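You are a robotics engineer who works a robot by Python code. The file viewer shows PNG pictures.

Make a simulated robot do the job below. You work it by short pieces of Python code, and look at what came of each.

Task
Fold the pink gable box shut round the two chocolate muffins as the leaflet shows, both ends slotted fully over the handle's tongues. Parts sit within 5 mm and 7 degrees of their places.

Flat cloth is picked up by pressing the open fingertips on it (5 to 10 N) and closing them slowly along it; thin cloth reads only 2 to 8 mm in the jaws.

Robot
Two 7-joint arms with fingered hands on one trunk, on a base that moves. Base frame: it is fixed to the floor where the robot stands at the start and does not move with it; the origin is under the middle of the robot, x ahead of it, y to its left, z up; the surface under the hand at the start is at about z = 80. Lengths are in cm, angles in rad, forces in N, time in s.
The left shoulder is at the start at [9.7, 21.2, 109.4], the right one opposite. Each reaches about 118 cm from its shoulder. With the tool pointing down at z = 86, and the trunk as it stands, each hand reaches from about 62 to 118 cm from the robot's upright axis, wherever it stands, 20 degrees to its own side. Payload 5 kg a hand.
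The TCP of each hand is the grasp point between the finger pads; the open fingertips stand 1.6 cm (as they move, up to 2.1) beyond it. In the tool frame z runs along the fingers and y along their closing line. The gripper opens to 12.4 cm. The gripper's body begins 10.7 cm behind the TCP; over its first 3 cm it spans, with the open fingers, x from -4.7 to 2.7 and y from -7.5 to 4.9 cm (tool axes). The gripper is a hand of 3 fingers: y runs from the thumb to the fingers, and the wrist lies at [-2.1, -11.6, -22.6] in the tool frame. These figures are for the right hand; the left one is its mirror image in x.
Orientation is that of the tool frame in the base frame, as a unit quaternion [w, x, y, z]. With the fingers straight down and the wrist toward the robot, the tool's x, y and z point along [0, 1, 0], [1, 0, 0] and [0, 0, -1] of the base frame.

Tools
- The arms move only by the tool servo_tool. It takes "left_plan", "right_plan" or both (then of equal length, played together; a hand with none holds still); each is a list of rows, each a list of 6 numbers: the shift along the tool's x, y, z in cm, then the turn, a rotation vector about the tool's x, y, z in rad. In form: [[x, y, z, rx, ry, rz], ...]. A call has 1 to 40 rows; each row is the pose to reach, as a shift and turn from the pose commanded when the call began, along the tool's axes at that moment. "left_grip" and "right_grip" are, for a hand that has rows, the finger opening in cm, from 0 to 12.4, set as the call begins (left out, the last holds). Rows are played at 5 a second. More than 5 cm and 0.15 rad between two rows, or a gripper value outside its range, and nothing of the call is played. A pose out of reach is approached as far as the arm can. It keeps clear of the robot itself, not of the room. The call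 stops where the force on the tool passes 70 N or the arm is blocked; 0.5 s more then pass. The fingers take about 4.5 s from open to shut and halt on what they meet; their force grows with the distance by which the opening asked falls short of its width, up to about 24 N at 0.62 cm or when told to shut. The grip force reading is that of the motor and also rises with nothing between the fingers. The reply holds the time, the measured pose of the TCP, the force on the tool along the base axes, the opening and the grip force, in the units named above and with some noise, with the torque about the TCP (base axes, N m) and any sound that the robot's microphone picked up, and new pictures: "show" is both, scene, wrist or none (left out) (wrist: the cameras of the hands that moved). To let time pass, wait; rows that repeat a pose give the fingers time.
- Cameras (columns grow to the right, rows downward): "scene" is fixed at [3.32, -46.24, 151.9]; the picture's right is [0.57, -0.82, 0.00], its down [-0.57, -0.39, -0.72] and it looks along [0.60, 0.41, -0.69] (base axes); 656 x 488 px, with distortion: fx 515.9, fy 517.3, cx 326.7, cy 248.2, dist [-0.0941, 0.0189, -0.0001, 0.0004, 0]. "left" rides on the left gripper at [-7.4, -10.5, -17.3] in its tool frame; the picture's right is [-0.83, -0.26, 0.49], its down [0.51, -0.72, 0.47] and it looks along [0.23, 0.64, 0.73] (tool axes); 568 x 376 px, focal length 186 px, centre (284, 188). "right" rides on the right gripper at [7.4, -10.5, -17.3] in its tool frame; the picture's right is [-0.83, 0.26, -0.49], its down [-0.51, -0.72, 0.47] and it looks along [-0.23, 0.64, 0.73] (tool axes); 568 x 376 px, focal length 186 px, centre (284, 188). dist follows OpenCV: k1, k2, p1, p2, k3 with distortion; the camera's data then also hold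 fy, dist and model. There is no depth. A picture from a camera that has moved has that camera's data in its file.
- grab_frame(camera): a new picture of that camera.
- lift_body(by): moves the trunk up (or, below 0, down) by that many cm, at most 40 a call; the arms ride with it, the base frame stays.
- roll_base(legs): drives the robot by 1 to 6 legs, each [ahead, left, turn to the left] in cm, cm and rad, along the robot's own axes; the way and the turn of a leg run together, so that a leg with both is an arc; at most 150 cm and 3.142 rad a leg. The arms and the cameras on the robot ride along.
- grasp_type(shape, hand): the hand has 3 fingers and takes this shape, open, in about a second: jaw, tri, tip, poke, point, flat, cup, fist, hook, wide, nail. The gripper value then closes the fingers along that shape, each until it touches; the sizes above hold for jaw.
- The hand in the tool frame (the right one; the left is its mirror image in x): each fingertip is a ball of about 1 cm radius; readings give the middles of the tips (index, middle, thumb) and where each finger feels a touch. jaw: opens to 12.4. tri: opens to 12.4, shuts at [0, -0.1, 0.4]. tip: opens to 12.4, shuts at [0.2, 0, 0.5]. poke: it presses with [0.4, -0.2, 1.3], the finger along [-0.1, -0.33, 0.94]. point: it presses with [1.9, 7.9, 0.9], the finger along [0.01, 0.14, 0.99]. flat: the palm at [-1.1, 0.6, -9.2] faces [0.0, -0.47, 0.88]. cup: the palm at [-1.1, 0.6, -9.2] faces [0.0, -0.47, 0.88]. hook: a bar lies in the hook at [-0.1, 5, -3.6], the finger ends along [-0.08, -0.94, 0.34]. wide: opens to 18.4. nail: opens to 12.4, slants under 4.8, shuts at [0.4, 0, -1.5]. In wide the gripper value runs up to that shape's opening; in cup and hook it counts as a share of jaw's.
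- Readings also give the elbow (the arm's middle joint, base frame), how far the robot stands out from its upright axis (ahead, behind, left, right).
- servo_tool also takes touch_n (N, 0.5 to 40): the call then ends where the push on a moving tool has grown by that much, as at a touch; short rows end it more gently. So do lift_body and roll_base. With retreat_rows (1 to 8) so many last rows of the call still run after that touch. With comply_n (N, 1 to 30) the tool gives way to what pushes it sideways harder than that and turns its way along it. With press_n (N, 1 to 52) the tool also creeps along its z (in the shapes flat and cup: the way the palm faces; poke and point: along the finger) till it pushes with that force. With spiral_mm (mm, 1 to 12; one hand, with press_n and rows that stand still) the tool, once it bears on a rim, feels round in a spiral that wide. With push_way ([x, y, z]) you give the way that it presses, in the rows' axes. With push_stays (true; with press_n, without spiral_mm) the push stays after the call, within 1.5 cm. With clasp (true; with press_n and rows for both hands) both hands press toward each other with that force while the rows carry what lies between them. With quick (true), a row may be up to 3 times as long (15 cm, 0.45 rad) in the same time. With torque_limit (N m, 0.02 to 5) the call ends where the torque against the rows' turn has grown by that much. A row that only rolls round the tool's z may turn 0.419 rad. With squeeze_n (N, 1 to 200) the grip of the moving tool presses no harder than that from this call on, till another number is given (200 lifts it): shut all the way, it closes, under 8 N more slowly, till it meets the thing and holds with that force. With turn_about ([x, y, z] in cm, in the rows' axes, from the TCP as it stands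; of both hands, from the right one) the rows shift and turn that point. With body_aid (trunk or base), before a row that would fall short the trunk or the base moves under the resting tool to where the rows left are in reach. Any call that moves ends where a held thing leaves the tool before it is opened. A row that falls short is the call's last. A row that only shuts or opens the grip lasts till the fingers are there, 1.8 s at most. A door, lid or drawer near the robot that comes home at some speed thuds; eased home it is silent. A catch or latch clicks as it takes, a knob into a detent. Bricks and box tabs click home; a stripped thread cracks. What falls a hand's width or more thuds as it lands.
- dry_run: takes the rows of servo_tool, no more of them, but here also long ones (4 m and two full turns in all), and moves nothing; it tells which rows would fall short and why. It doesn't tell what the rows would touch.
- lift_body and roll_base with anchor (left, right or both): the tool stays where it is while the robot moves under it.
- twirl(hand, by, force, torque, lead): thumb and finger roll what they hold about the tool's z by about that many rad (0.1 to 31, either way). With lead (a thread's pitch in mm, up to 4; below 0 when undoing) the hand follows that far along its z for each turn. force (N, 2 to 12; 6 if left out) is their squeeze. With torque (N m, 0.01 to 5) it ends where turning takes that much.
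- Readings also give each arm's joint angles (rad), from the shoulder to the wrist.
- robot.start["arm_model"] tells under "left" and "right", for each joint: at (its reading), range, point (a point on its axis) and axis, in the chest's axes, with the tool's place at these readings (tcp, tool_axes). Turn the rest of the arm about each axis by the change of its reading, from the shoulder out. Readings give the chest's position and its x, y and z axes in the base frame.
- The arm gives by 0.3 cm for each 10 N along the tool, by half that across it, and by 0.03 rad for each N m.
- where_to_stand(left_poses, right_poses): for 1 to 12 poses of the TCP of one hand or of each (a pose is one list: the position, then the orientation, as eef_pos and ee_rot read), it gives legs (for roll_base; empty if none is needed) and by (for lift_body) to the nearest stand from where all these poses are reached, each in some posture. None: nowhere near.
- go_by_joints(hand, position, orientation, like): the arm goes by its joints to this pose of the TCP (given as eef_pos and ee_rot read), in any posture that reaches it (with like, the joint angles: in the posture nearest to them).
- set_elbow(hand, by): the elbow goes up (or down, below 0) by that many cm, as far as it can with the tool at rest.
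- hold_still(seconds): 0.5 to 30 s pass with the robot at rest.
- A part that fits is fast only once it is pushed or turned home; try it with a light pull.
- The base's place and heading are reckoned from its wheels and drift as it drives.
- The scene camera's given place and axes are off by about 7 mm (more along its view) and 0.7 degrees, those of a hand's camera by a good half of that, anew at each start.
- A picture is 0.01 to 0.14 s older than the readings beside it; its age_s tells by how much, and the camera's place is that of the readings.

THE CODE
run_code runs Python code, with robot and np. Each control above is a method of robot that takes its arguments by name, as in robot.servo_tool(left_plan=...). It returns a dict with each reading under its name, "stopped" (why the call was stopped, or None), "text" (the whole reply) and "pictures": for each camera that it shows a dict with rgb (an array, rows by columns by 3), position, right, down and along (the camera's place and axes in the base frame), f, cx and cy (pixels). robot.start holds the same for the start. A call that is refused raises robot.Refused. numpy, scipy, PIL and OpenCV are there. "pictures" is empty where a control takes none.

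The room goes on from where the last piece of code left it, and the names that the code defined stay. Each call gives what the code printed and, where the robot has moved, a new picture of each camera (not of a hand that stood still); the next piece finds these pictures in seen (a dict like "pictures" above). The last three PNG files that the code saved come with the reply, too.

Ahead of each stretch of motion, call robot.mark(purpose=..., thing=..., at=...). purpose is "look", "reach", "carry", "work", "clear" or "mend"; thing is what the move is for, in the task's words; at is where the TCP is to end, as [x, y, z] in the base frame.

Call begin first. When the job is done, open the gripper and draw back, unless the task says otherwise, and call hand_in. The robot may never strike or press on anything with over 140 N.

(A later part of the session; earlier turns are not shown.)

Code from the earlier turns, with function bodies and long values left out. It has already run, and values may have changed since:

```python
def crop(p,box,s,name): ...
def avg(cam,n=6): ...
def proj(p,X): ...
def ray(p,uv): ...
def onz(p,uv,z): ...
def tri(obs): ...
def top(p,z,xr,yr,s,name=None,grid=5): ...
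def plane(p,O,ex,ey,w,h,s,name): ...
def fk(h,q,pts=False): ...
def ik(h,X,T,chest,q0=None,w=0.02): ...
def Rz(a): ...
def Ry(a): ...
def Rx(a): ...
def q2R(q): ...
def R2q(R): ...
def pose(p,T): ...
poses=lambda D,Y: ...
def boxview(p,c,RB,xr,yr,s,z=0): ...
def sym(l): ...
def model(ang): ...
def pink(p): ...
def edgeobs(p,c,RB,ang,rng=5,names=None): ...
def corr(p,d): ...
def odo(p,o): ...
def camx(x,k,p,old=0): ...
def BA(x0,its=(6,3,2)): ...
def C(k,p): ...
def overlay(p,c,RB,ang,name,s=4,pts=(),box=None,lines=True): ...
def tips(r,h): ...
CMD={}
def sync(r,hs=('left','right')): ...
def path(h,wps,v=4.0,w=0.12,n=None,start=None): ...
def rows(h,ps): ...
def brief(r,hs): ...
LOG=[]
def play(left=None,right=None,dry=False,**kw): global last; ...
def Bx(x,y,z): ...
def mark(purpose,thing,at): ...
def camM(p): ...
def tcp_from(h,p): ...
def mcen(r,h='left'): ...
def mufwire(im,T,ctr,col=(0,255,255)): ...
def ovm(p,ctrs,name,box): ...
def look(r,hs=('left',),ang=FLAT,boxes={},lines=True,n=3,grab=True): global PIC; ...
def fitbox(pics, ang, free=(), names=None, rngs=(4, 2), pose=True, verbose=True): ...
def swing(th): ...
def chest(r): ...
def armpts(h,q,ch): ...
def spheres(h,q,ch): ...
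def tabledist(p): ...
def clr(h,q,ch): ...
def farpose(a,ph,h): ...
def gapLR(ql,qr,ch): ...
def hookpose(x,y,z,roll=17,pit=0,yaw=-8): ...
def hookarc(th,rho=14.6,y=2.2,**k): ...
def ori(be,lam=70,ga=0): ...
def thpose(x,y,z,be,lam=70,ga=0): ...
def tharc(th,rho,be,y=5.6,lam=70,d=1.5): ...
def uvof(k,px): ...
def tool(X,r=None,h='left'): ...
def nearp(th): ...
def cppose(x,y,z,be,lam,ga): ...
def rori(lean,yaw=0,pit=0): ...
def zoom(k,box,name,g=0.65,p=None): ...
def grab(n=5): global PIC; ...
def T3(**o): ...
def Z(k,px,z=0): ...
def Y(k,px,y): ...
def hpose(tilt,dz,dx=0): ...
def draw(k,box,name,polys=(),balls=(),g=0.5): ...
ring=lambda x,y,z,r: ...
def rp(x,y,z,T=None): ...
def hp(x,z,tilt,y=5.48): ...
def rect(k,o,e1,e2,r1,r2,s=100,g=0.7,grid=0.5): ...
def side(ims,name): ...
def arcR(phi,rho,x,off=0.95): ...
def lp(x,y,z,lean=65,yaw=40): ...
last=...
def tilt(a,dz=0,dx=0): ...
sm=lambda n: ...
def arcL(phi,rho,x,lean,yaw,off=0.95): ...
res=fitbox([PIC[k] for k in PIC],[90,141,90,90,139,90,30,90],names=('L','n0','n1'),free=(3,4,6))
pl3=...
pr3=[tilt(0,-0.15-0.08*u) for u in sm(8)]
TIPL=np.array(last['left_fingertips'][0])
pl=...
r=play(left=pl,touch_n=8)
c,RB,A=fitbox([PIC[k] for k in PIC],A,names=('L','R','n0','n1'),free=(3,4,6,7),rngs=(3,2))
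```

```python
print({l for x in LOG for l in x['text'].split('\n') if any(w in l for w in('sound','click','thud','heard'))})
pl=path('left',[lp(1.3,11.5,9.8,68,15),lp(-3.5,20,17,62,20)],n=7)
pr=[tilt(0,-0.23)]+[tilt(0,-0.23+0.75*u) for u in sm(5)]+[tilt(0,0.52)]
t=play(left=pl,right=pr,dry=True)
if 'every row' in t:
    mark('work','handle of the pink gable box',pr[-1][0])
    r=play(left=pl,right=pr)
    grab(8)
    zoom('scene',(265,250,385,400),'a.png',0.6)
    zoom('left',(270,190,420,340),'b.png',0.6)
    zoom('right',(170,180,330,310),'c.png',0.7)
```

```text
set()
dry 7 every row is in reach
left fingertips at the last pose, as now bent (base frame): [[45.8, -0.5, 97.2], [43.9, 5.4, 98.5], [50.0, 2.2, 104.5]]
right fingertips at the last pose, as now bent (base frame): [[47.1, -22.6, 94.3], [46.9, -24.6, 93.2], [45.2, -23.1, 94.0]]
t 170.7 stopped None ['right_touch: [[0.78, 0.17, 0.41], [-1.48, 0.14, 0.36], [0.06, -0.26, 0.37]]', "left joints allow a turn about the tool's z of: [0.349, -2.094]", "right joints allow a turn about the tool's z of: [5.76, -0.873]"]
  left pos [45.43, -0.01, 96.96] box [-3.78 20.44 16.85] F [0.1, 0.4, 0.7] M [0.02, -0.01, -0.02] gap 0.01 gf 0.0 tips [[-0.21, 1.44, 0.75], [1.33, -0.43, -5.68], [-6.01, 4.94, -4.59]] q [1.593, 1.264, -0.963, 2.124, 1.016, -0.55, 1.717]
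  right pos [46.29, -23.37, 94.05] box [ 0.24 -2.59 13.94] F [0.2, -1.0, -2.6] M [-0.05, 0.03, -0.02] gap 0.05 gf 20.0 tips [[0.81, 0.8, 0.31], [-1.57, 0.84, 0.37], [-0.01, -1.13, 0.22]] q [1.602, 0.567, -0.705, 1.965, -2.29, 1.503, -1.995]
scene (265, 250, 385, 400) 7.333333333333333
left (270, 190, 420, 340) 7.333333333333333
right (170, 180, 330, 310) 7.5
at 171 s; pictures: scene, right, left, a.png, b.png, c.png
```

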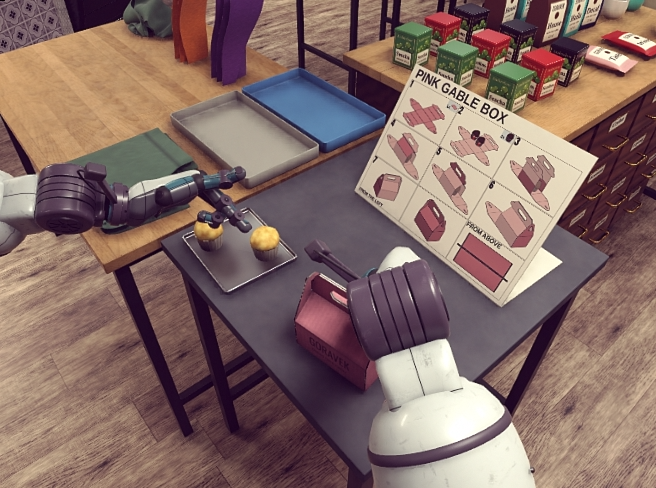

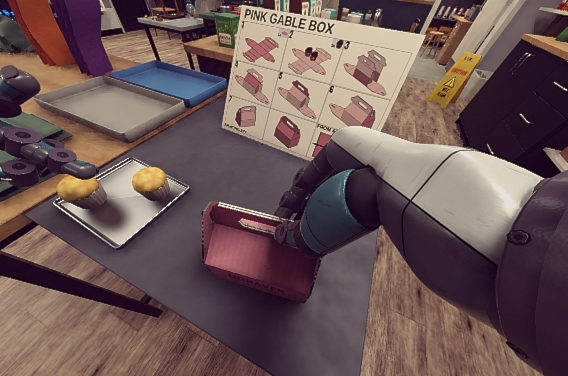

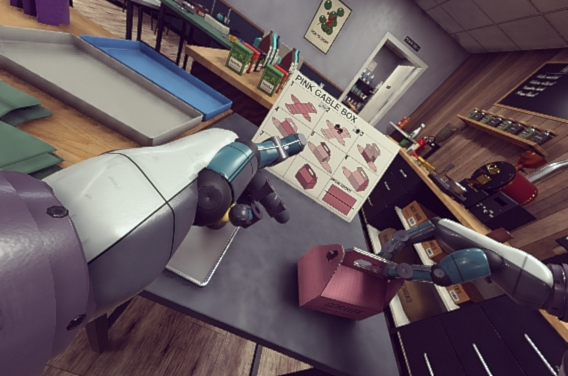

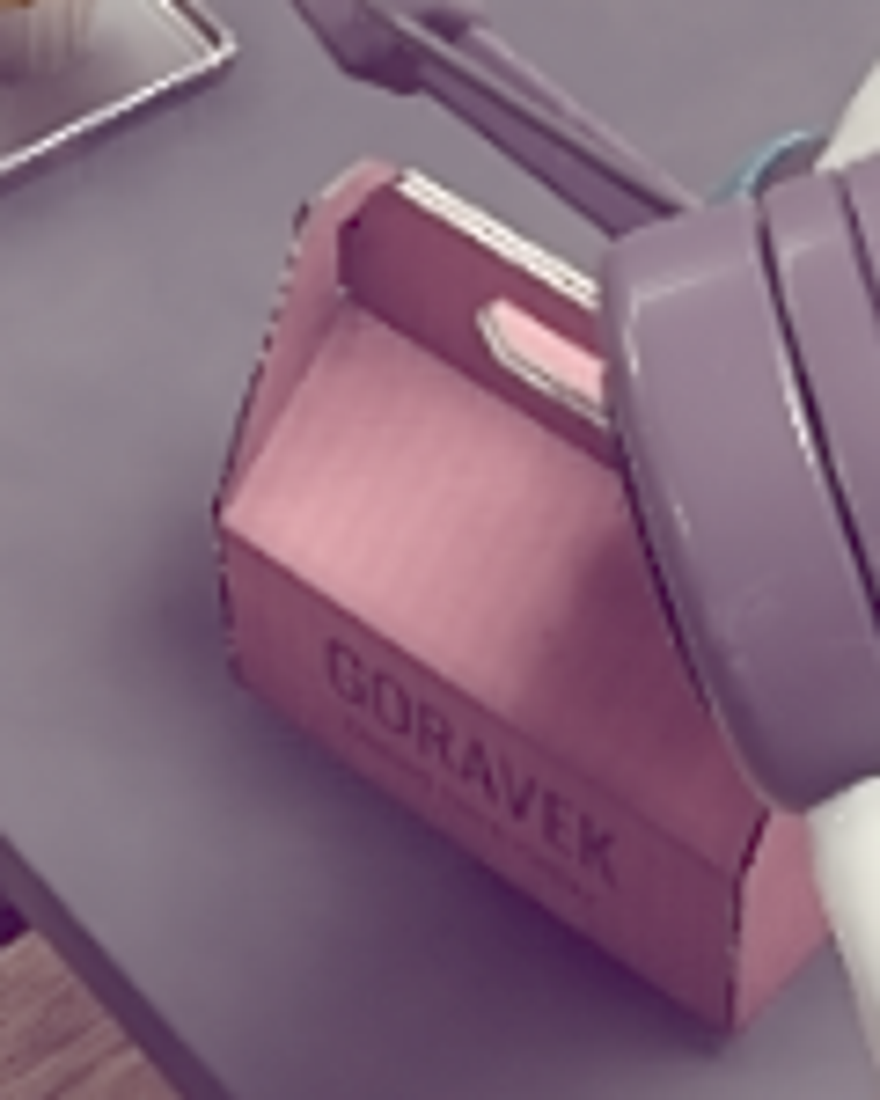

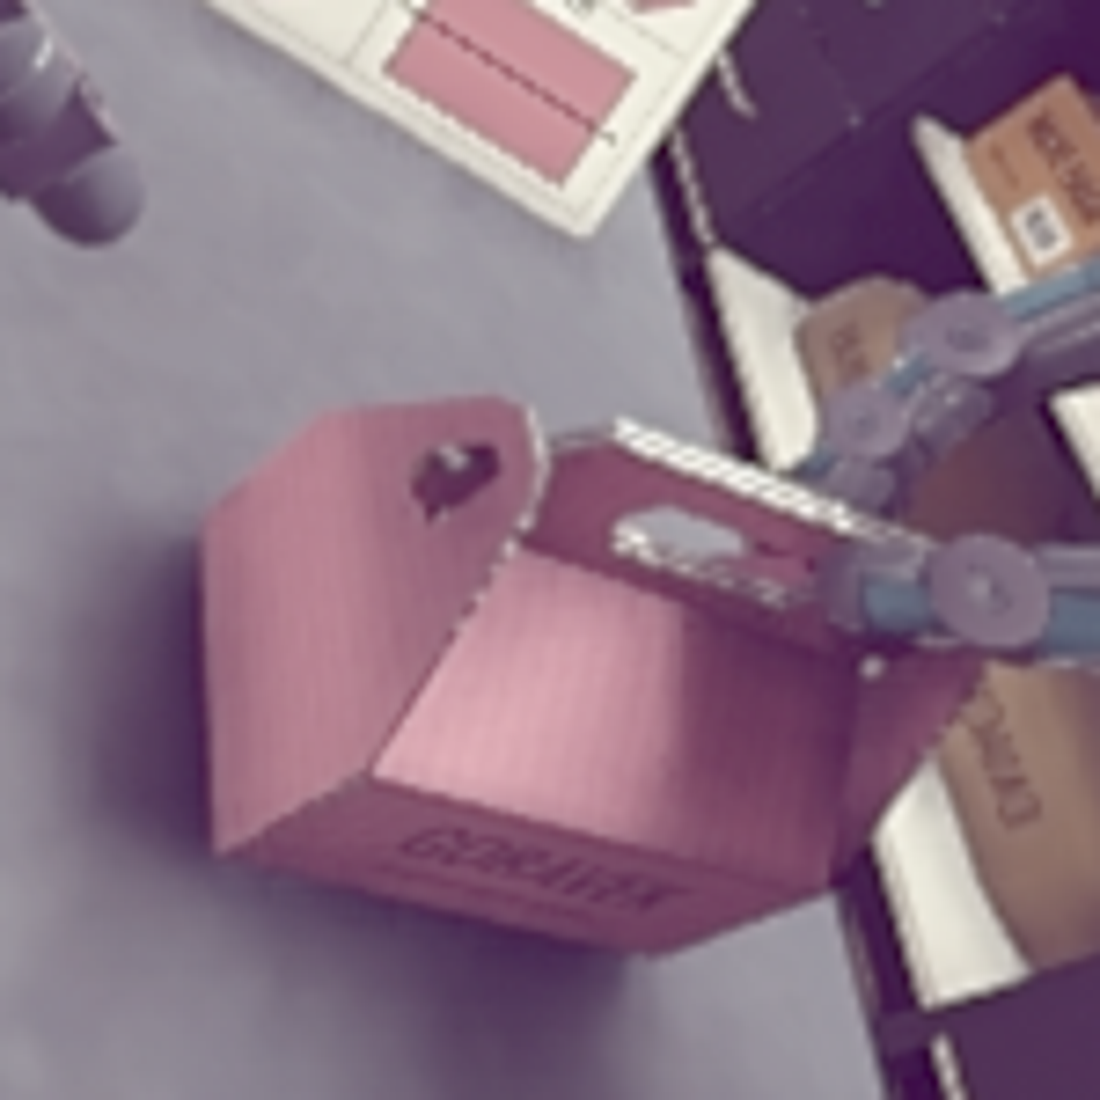

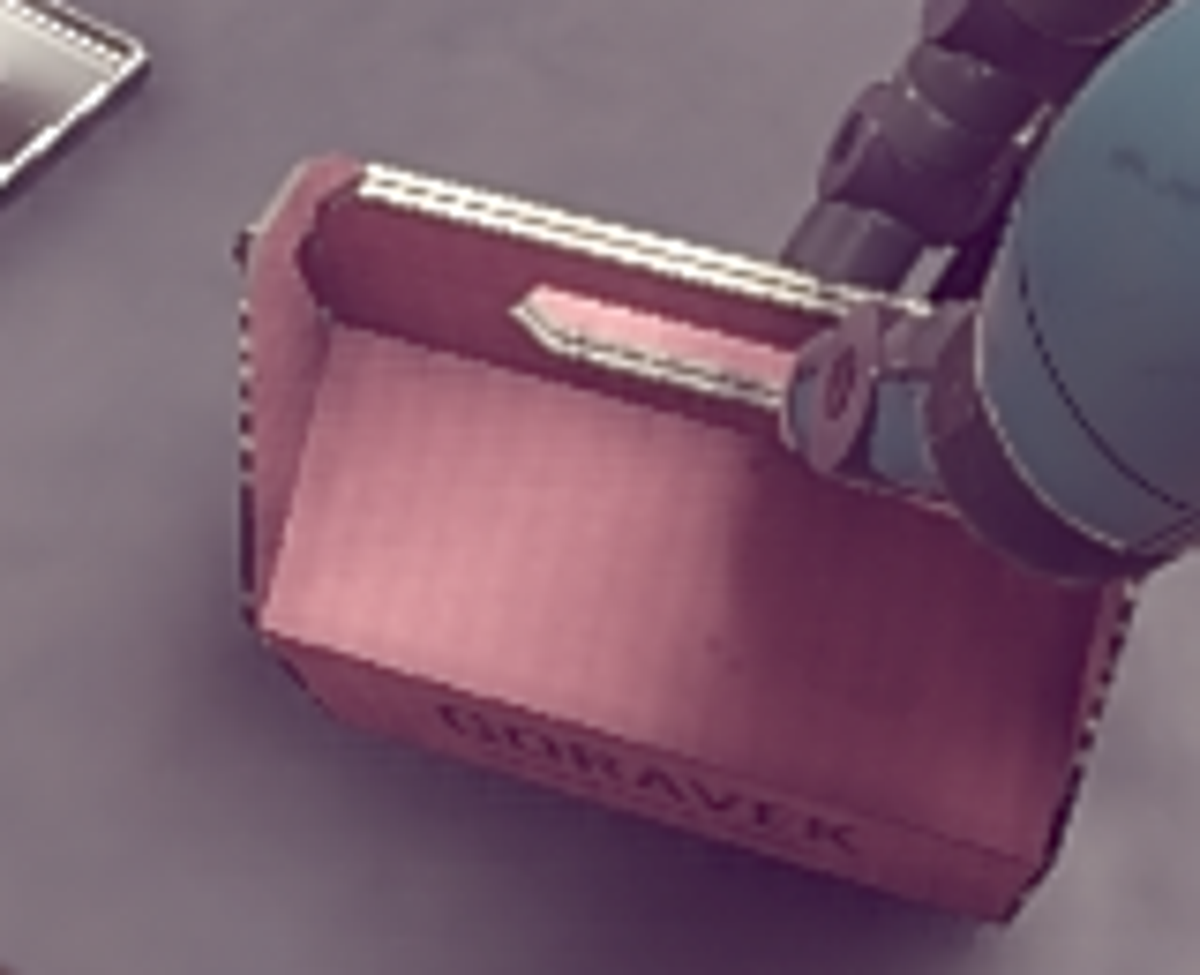

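```python
pr=[tilt(0,0.52-0.56*u) for u in sm(4)]
mark('carry','pink gable box',pr[-1][0])
r=play(right=pr)
WR=[(Bx(0.1,-4.4,17.2),rori(30,1)),(Bx(-0.5,-10,20.5),rori(42,1)),(Bx(-1.5,-19,21),rori(54,1))]
pr=[CMD['right']]*4+path('right',WR,v=2.0,w=0.07)
t=play(right=pr,dry=True)
if 'every row' in t:
    mark('clear','handle of the pink gable box',pr[-1][0])
    r=play(right=pr,right_grip=8.0)
    grab(10)
    zoom('scene',(275,255,415,400),'a.png',0.6)
    zoom('left',(285,220,420,335),'b.png',0.6)
    zoom('right',(130,190,330,350),'c.png',0.7)
```

```text
t 172.7 stopped None ['right_touch: [[0.85, 0.12, 0.39], [-1.5, 0.14, 0.41], [0.0, -0.24, 0.36]]', "right joints allow a turn about the tool's z of: [5.76, -0.873]"]
  right pos [46.32, -23.31, 93.74] box [ 0.27 -2.53 13.63] F [-0.5, 0.4, -2.3] M [-0.07, -0.01, 0.0] gap 0.05 gf 20.1 tips [[0.81, 0.8, 0.31], [-1.57, 0.84, 0.37], [-0.01, -1.13, 0.22]] q [1.597, 0.571, -0.709, 1.965, -2.295, 1.496, -1.995]
dry 14 every row is in reach
right fingertips at the last pose, as now bent (base frame): [[43.3, -39.0, 101.8], [43.1, -40.4, 99.8], [41.3, -39.3, 101.2]]
  resync right [ 0.15 -0.43  0.28]
t 178.0 stopped None ["right joints allow a turn about the tool's z of: [5.76, -0.524]"]
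  right pos [42.49, -39.82, 101.39] box [ -1.29 -19.4   21.28] F [-0.2, -0.8, 1.2] M [-0.02, 0.01, 0.02] gap 7.73 gf 0.0 tips [[0.77, 4.88, 0.5], [-1.57, 4.89, 0.57], [-0.14, -5.1, 0.4]] q [1.295, 0.817, -0.232, 1.981, -1.819, 1.208, -2.126]
scene (275, 255, 415, 400) 7.586206896551724
left (285, 220, 420, 335) 8.88888888888889
right (130, 190, 330, 350) 6.0
at 178 s; pictures: scene, right, a.png, b.png, c.png
```

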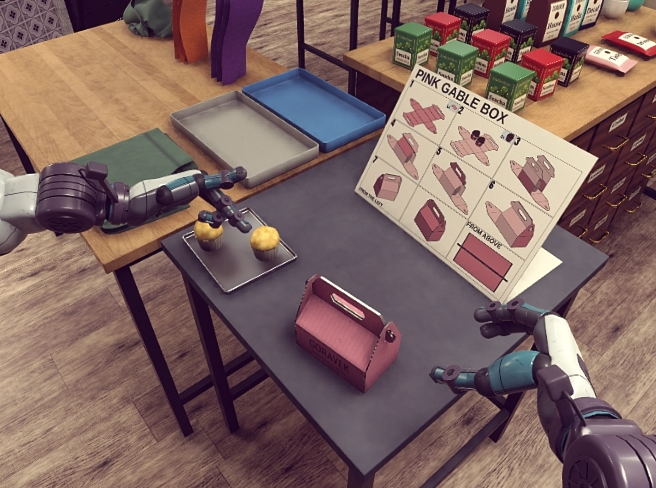

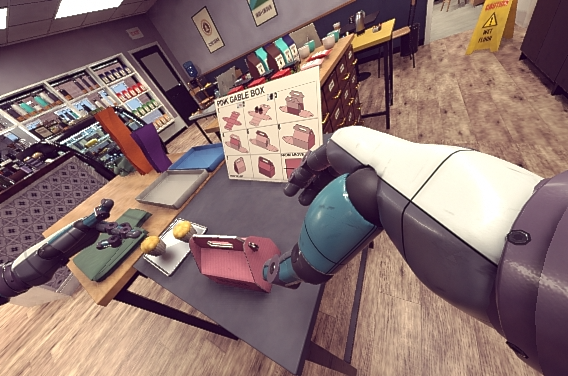

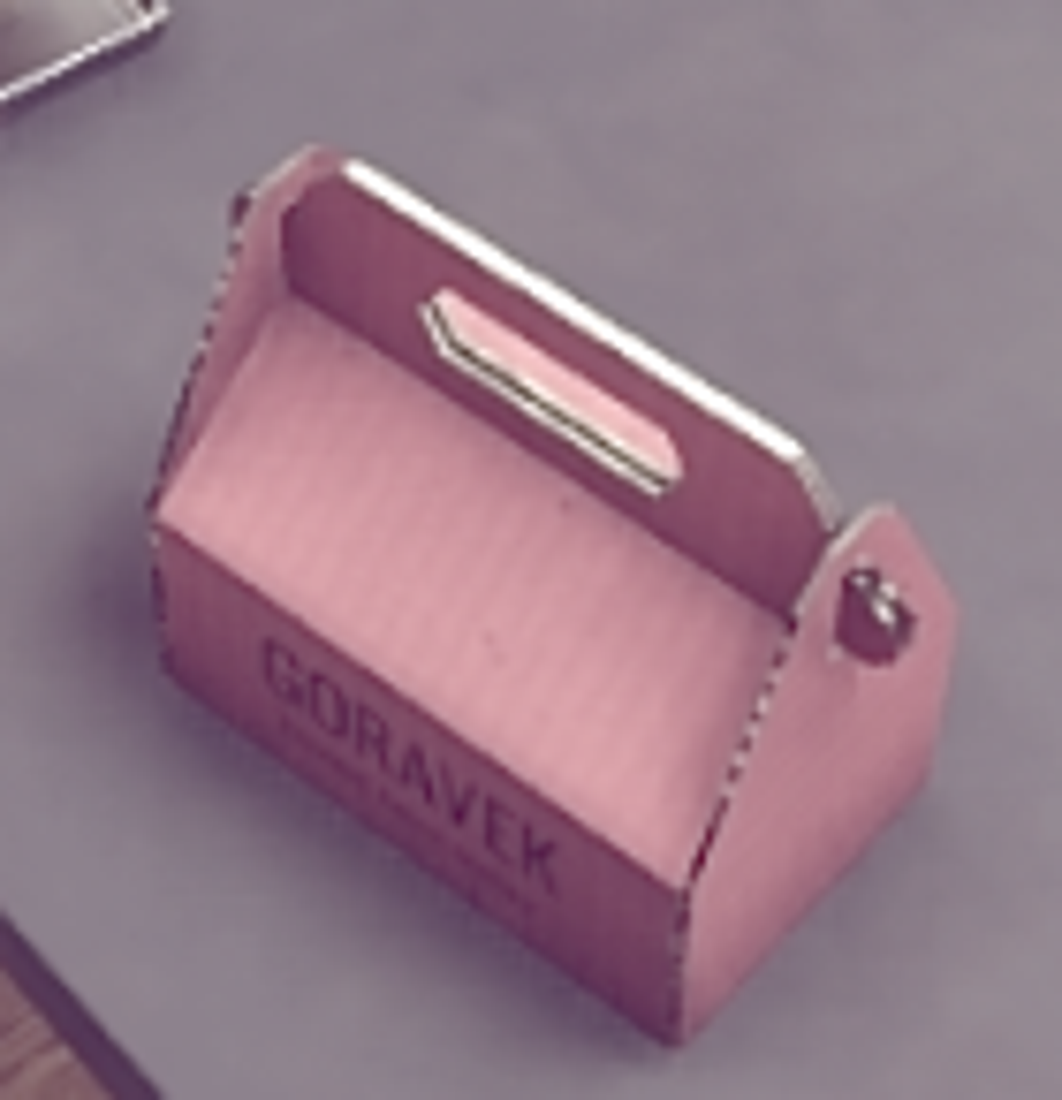

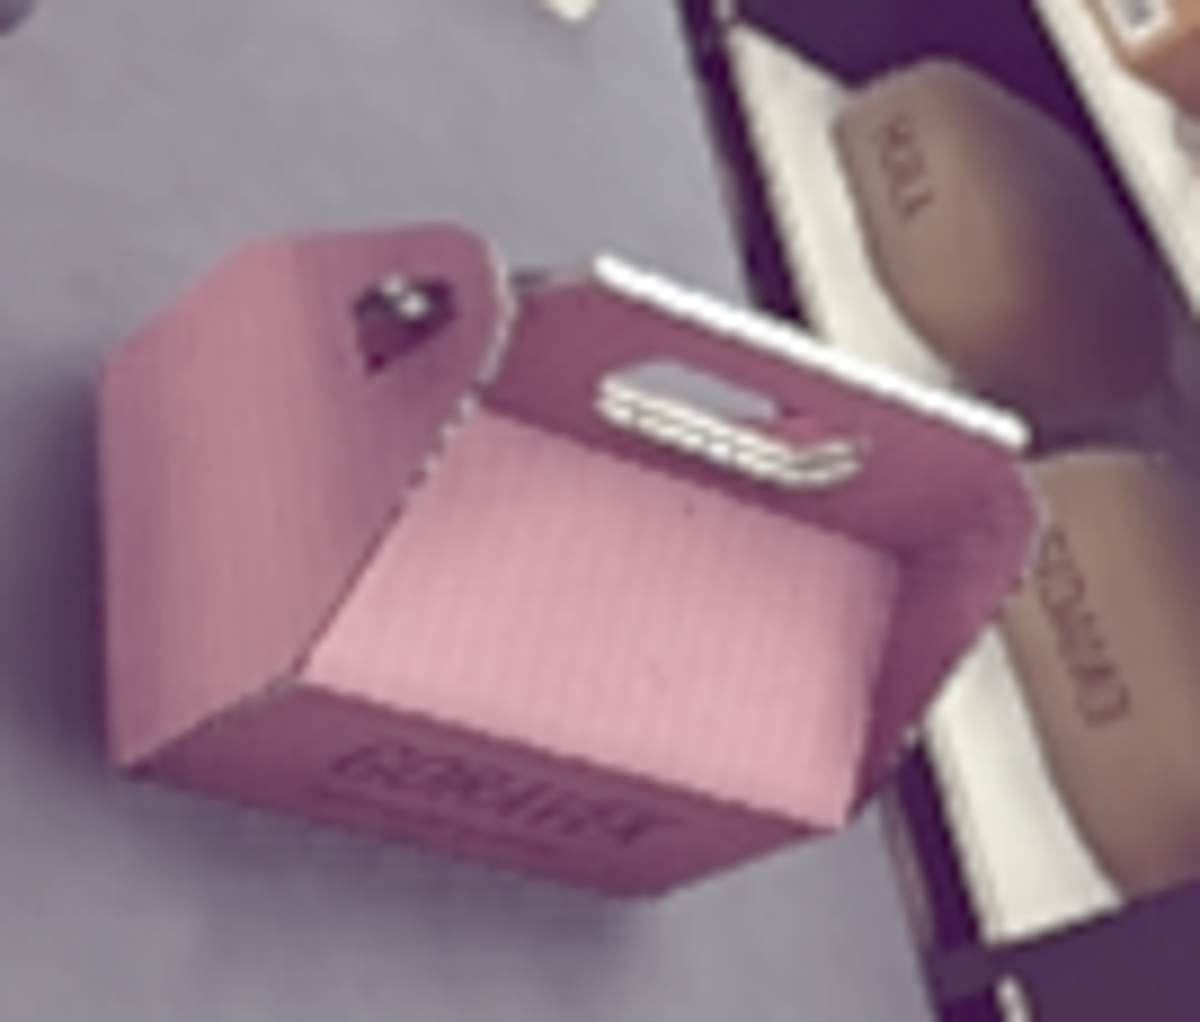

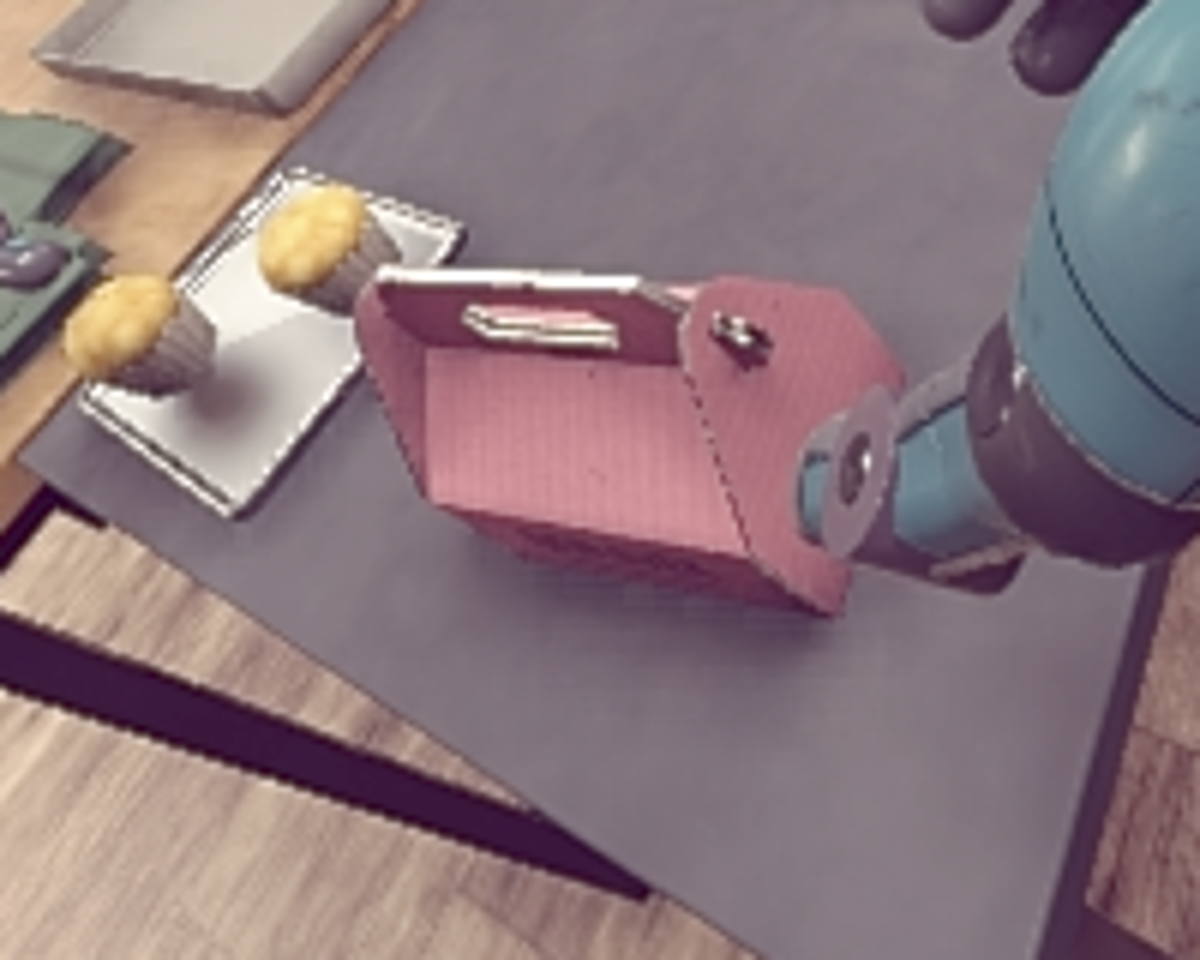

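```python
M={'baseL':T3(scene=(168,680),left=(128,768)),'baseR':T3(scene=(672,1048),left=(648,899),right=(830,615)),
'creaseL':T3(scene=(158,518),left=(298,681),right=(428,497)),'creaseR':T3(scene=(679,892),left=(842,828),right=(747,557)),
'topL':T3(scene=(348,168),left=(598,267),right=(380,274)),'topR':T3(scene=(800,454),left=(1027,438),right=(637,284)),
'endLtip':T3(scene=(297,160),left=(500,268)),'endRtip':T3(scene=(863,522),right=(690,308)),
'holeL':T3(scene=(452,352),left=(603,403),right=(487,332))}
for k,v in M.items():print(k,v)
P={k:v[0] for k,v in M.items()}
ey=(P['creaseL']-P['creaseR'])+(P['topL']-P['topR'])+(P['baseL']-P['baseR']);ey[2]=0;ey/=np.linalg.norm(ey);ex=np.cross(ey,[0,0,1])
o=(P['baseL']+P['baseR'])/2+4.45*ex;o[2]=0
for k in P:print(k,np.round([(P[k]-o)@ex,(P[k]-o)@ey,P[k][2]],2))
import time;time.sleep(2.0)
a0=PIC['scene']['rgb'].astype(float);grab(8);print('change',np.abs(PIC['scene']['rgb'].astype(float)-a0)[270:395,290:405].mean())
c,RB=c+RB@o,RB@np.c_[ex,ey,[0,0,1]]
look(last,('left',),[90,139,90,90,139,90,90,90],{'scene':(275,255,415,400),'left':(285,220,420,335)},grab=False)
zoom('scene',(355,60,600,305),'c.png',0.8)
```

```text
baseL (array([-4.46,  6.77,  0.11]), [array([ 0.7, -0.8]), array([-0.2,  1.1])])
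baseR (array([-4.21, -7.16,  0.4 ]), [array([-0.7, -1.4]), array([0.2, 0.6]), array([1. , 0.2])])
creaseL (array([-4.63,  6.92,  6.11]), [array([-0.8, -1.5]), array([0.5, 0.3]), array([1. , 0.5])])
creaseR (array([-4.3 , -7.02,  6.06]), [array([-0.7, -1.1]), array([0.3, 0.7]), array([ 0.9, -0.2])])
topL (array([-0.02,  5.64, 13.99]), [array([-0.6, -0.8]), array([0.3, 0.5]), array([ 0.7, -0.1])])
topR (array([ 0.24, -5.62, 14.09]), [array([-0.8, -0.5]), array([0.4, 0.1]), array([ 0.8, -0. ])])
endLtip (array([ 0.09,  7.04, 12.96]), [array([ 0., -0.]), array([-0.,  0.])])
endRtip (array([-0.29, -7.64, 14.05]), [array([-0.2,  0.5]), array([-0.1, -0.4])])
holeL (array([-0.29,  2.72, 10.99]), [array([-1.5, -1.2]), array([0.7, 0.5]), array([ 1.4, -0.1])])
baseL [-4.43  6.97  0.11]
baseR [-4.47 -6.97  0.4 ]
creaseL [-4.59  7.11  6.11]
creaseR [-4.55 -6.83  6.06]
topL [-0.01  5.73 13.99]
topR [ 0.01 -5.53 14.09]
endLtip [ 0.13  7.13 12.96]
endRtip [-0.56 -7.54 14.05]
holeL [-0.34  2.83 10.99]
change 0.2925449275362319
scene ((275, 255, 415, 400), 7.586206896551724)
left ((285, 220, 420, 335), 8.88888888888889)
scene (355, 60, 600, 305) 4.489795918367347
at 178 s; pictures: a.png, b.png, c.png
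```

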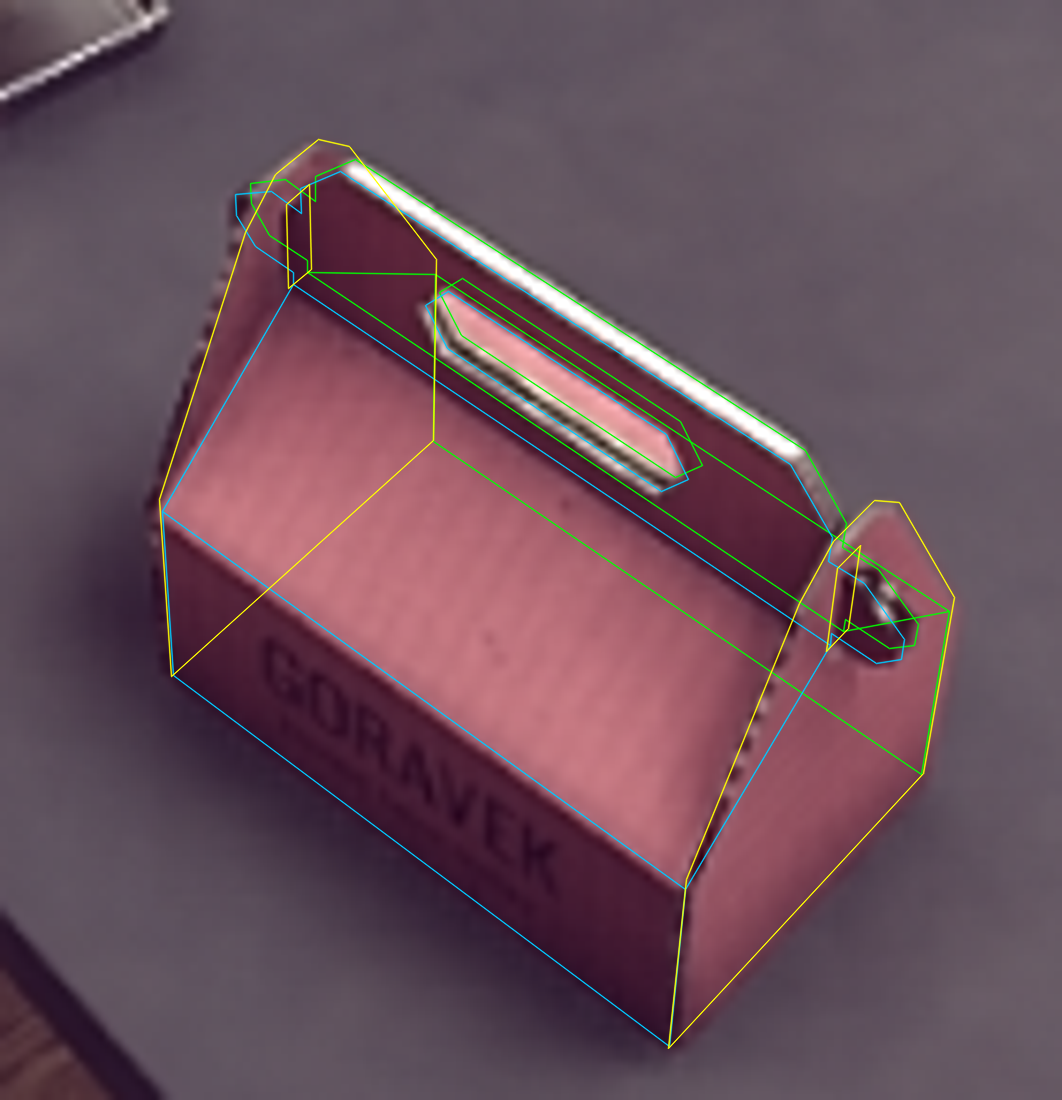

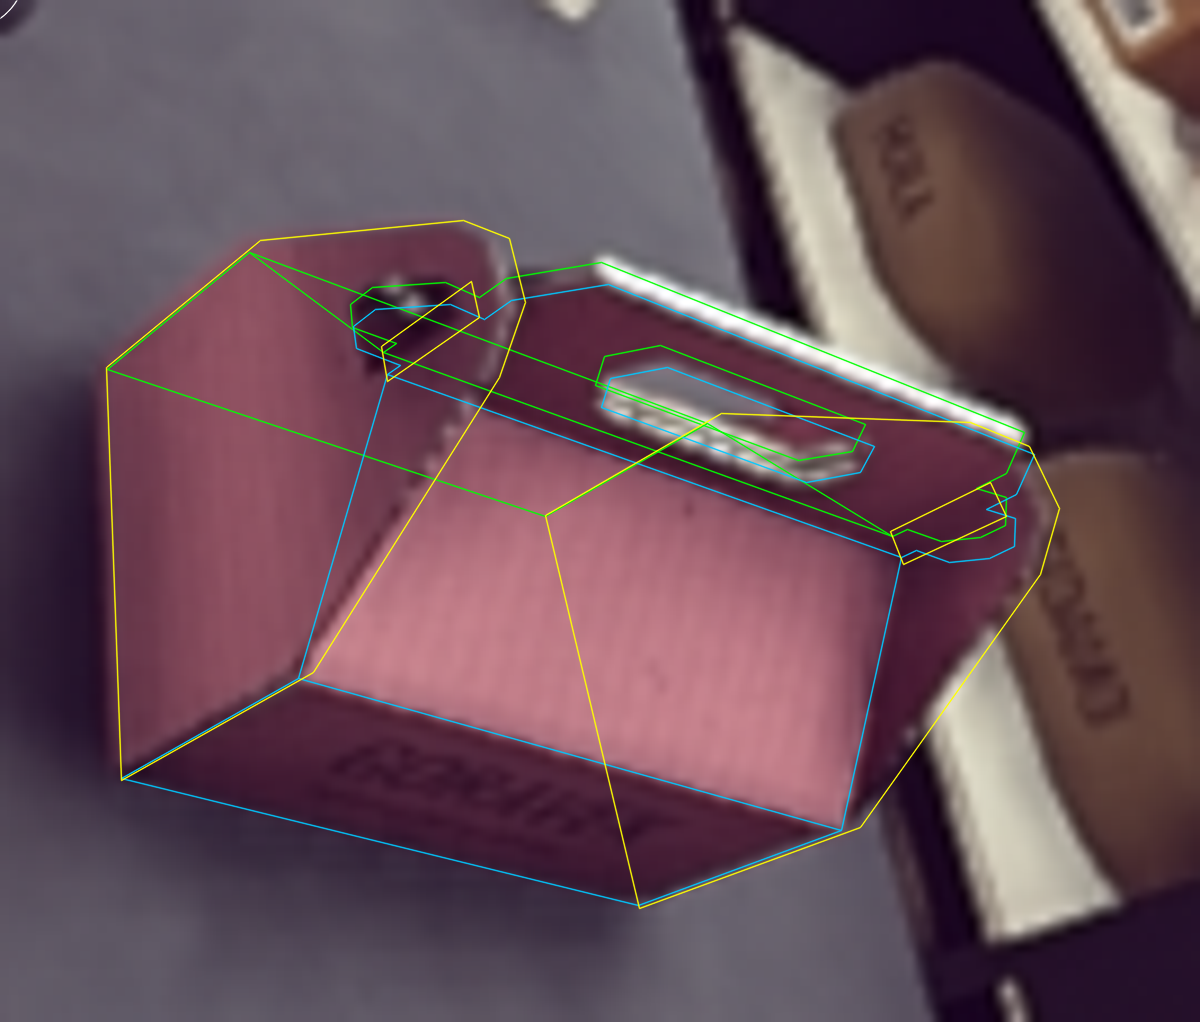

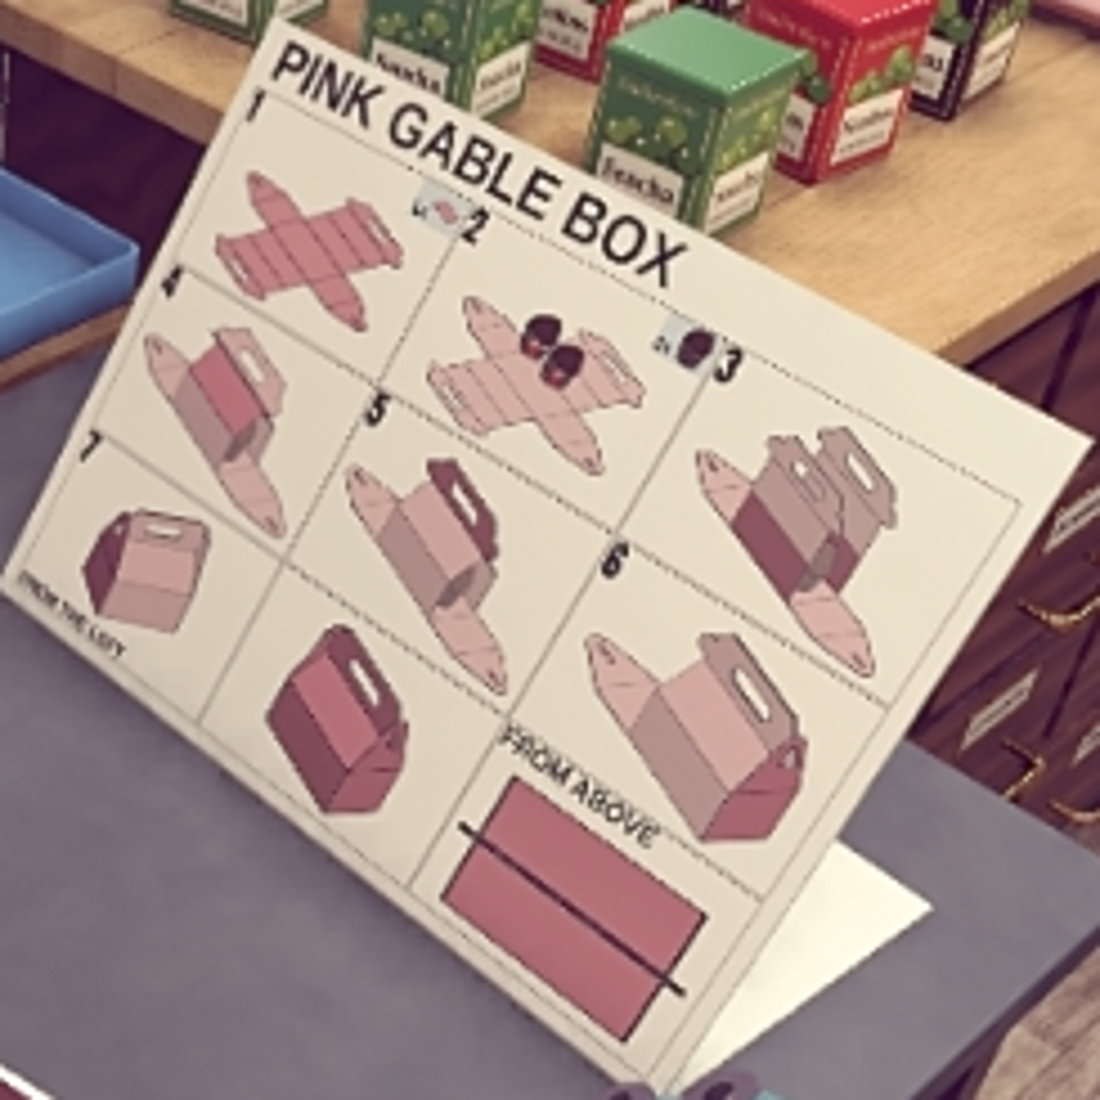

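```python
mark('clear','pink gable box',last['left_eef_pos'])
r=robot.grasp_type(shape='jaw',hand='left');last=r;brief(r,('left','right'))
grab(8);print('change',np.abs(PIC['scene']['rgb'].astype(float)-a0)[270:395,290:405].mean())
zoom('scene',(275,255,415,400),'a.png',0.6)
```

```text
t 178.9 stopped None []
  left pos [45.56, -0.0, 97.0] box [-3.32 20.64 16.89] F [-0.8, -0.4, 0.1] M [0.0, 0.03, -0.03] gap 5.14 gf 0.0 tips [[-0.48, 6.79, 0.38], [1.44, 6.93, 0.47], [-6.01, 4.87, -4.7]] q [1.593, 1.262, -0.965, 2.121, 1.021, -0.548, 1.712]
  right pos [42.47, -39.84, 101.39] box [ -1.83 -19.3   21.28] F [0.4, 0.8, 0.3] M [-0.01, 0.0, 0.0] gap 7.73 gf 0.1 tips [[0.77, 4.88, 0.5], [-1.57, 4.89, 0.57], [-0.14, -5.1, 0.4]] q [1.295, 0.817, -0.232, 1.981, -1.819, 1.21, -2.124]
change 0.3285565217391304
scene (275, 255, 415, 400) 7.586206896551724
at 183 s; pictures: scene, left, a.png
```

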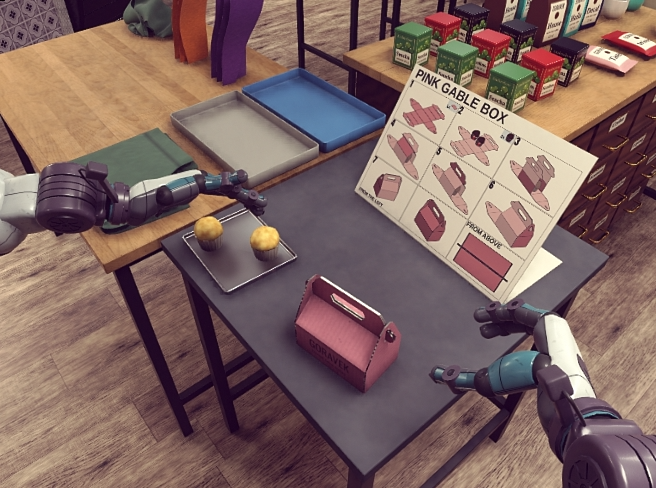

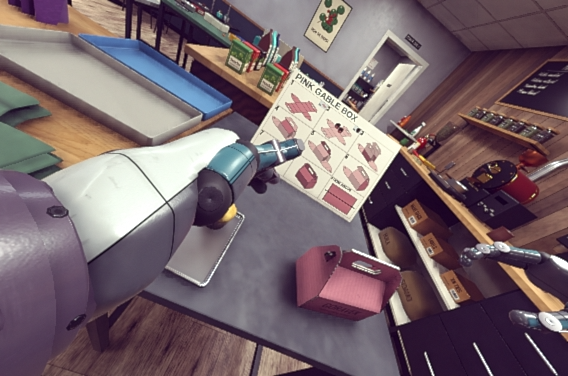

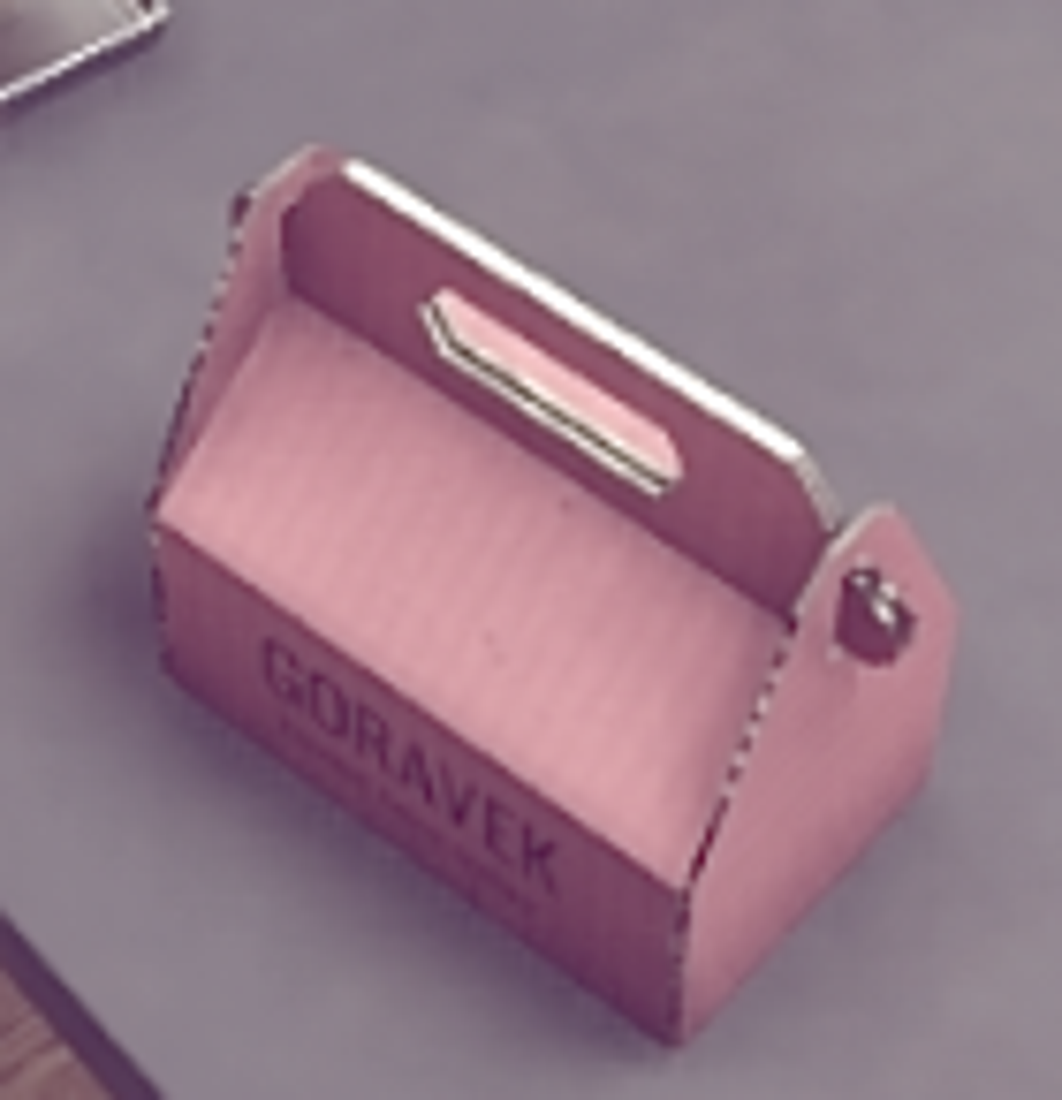

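Request:
hand_in()

```text
Handed in.
```

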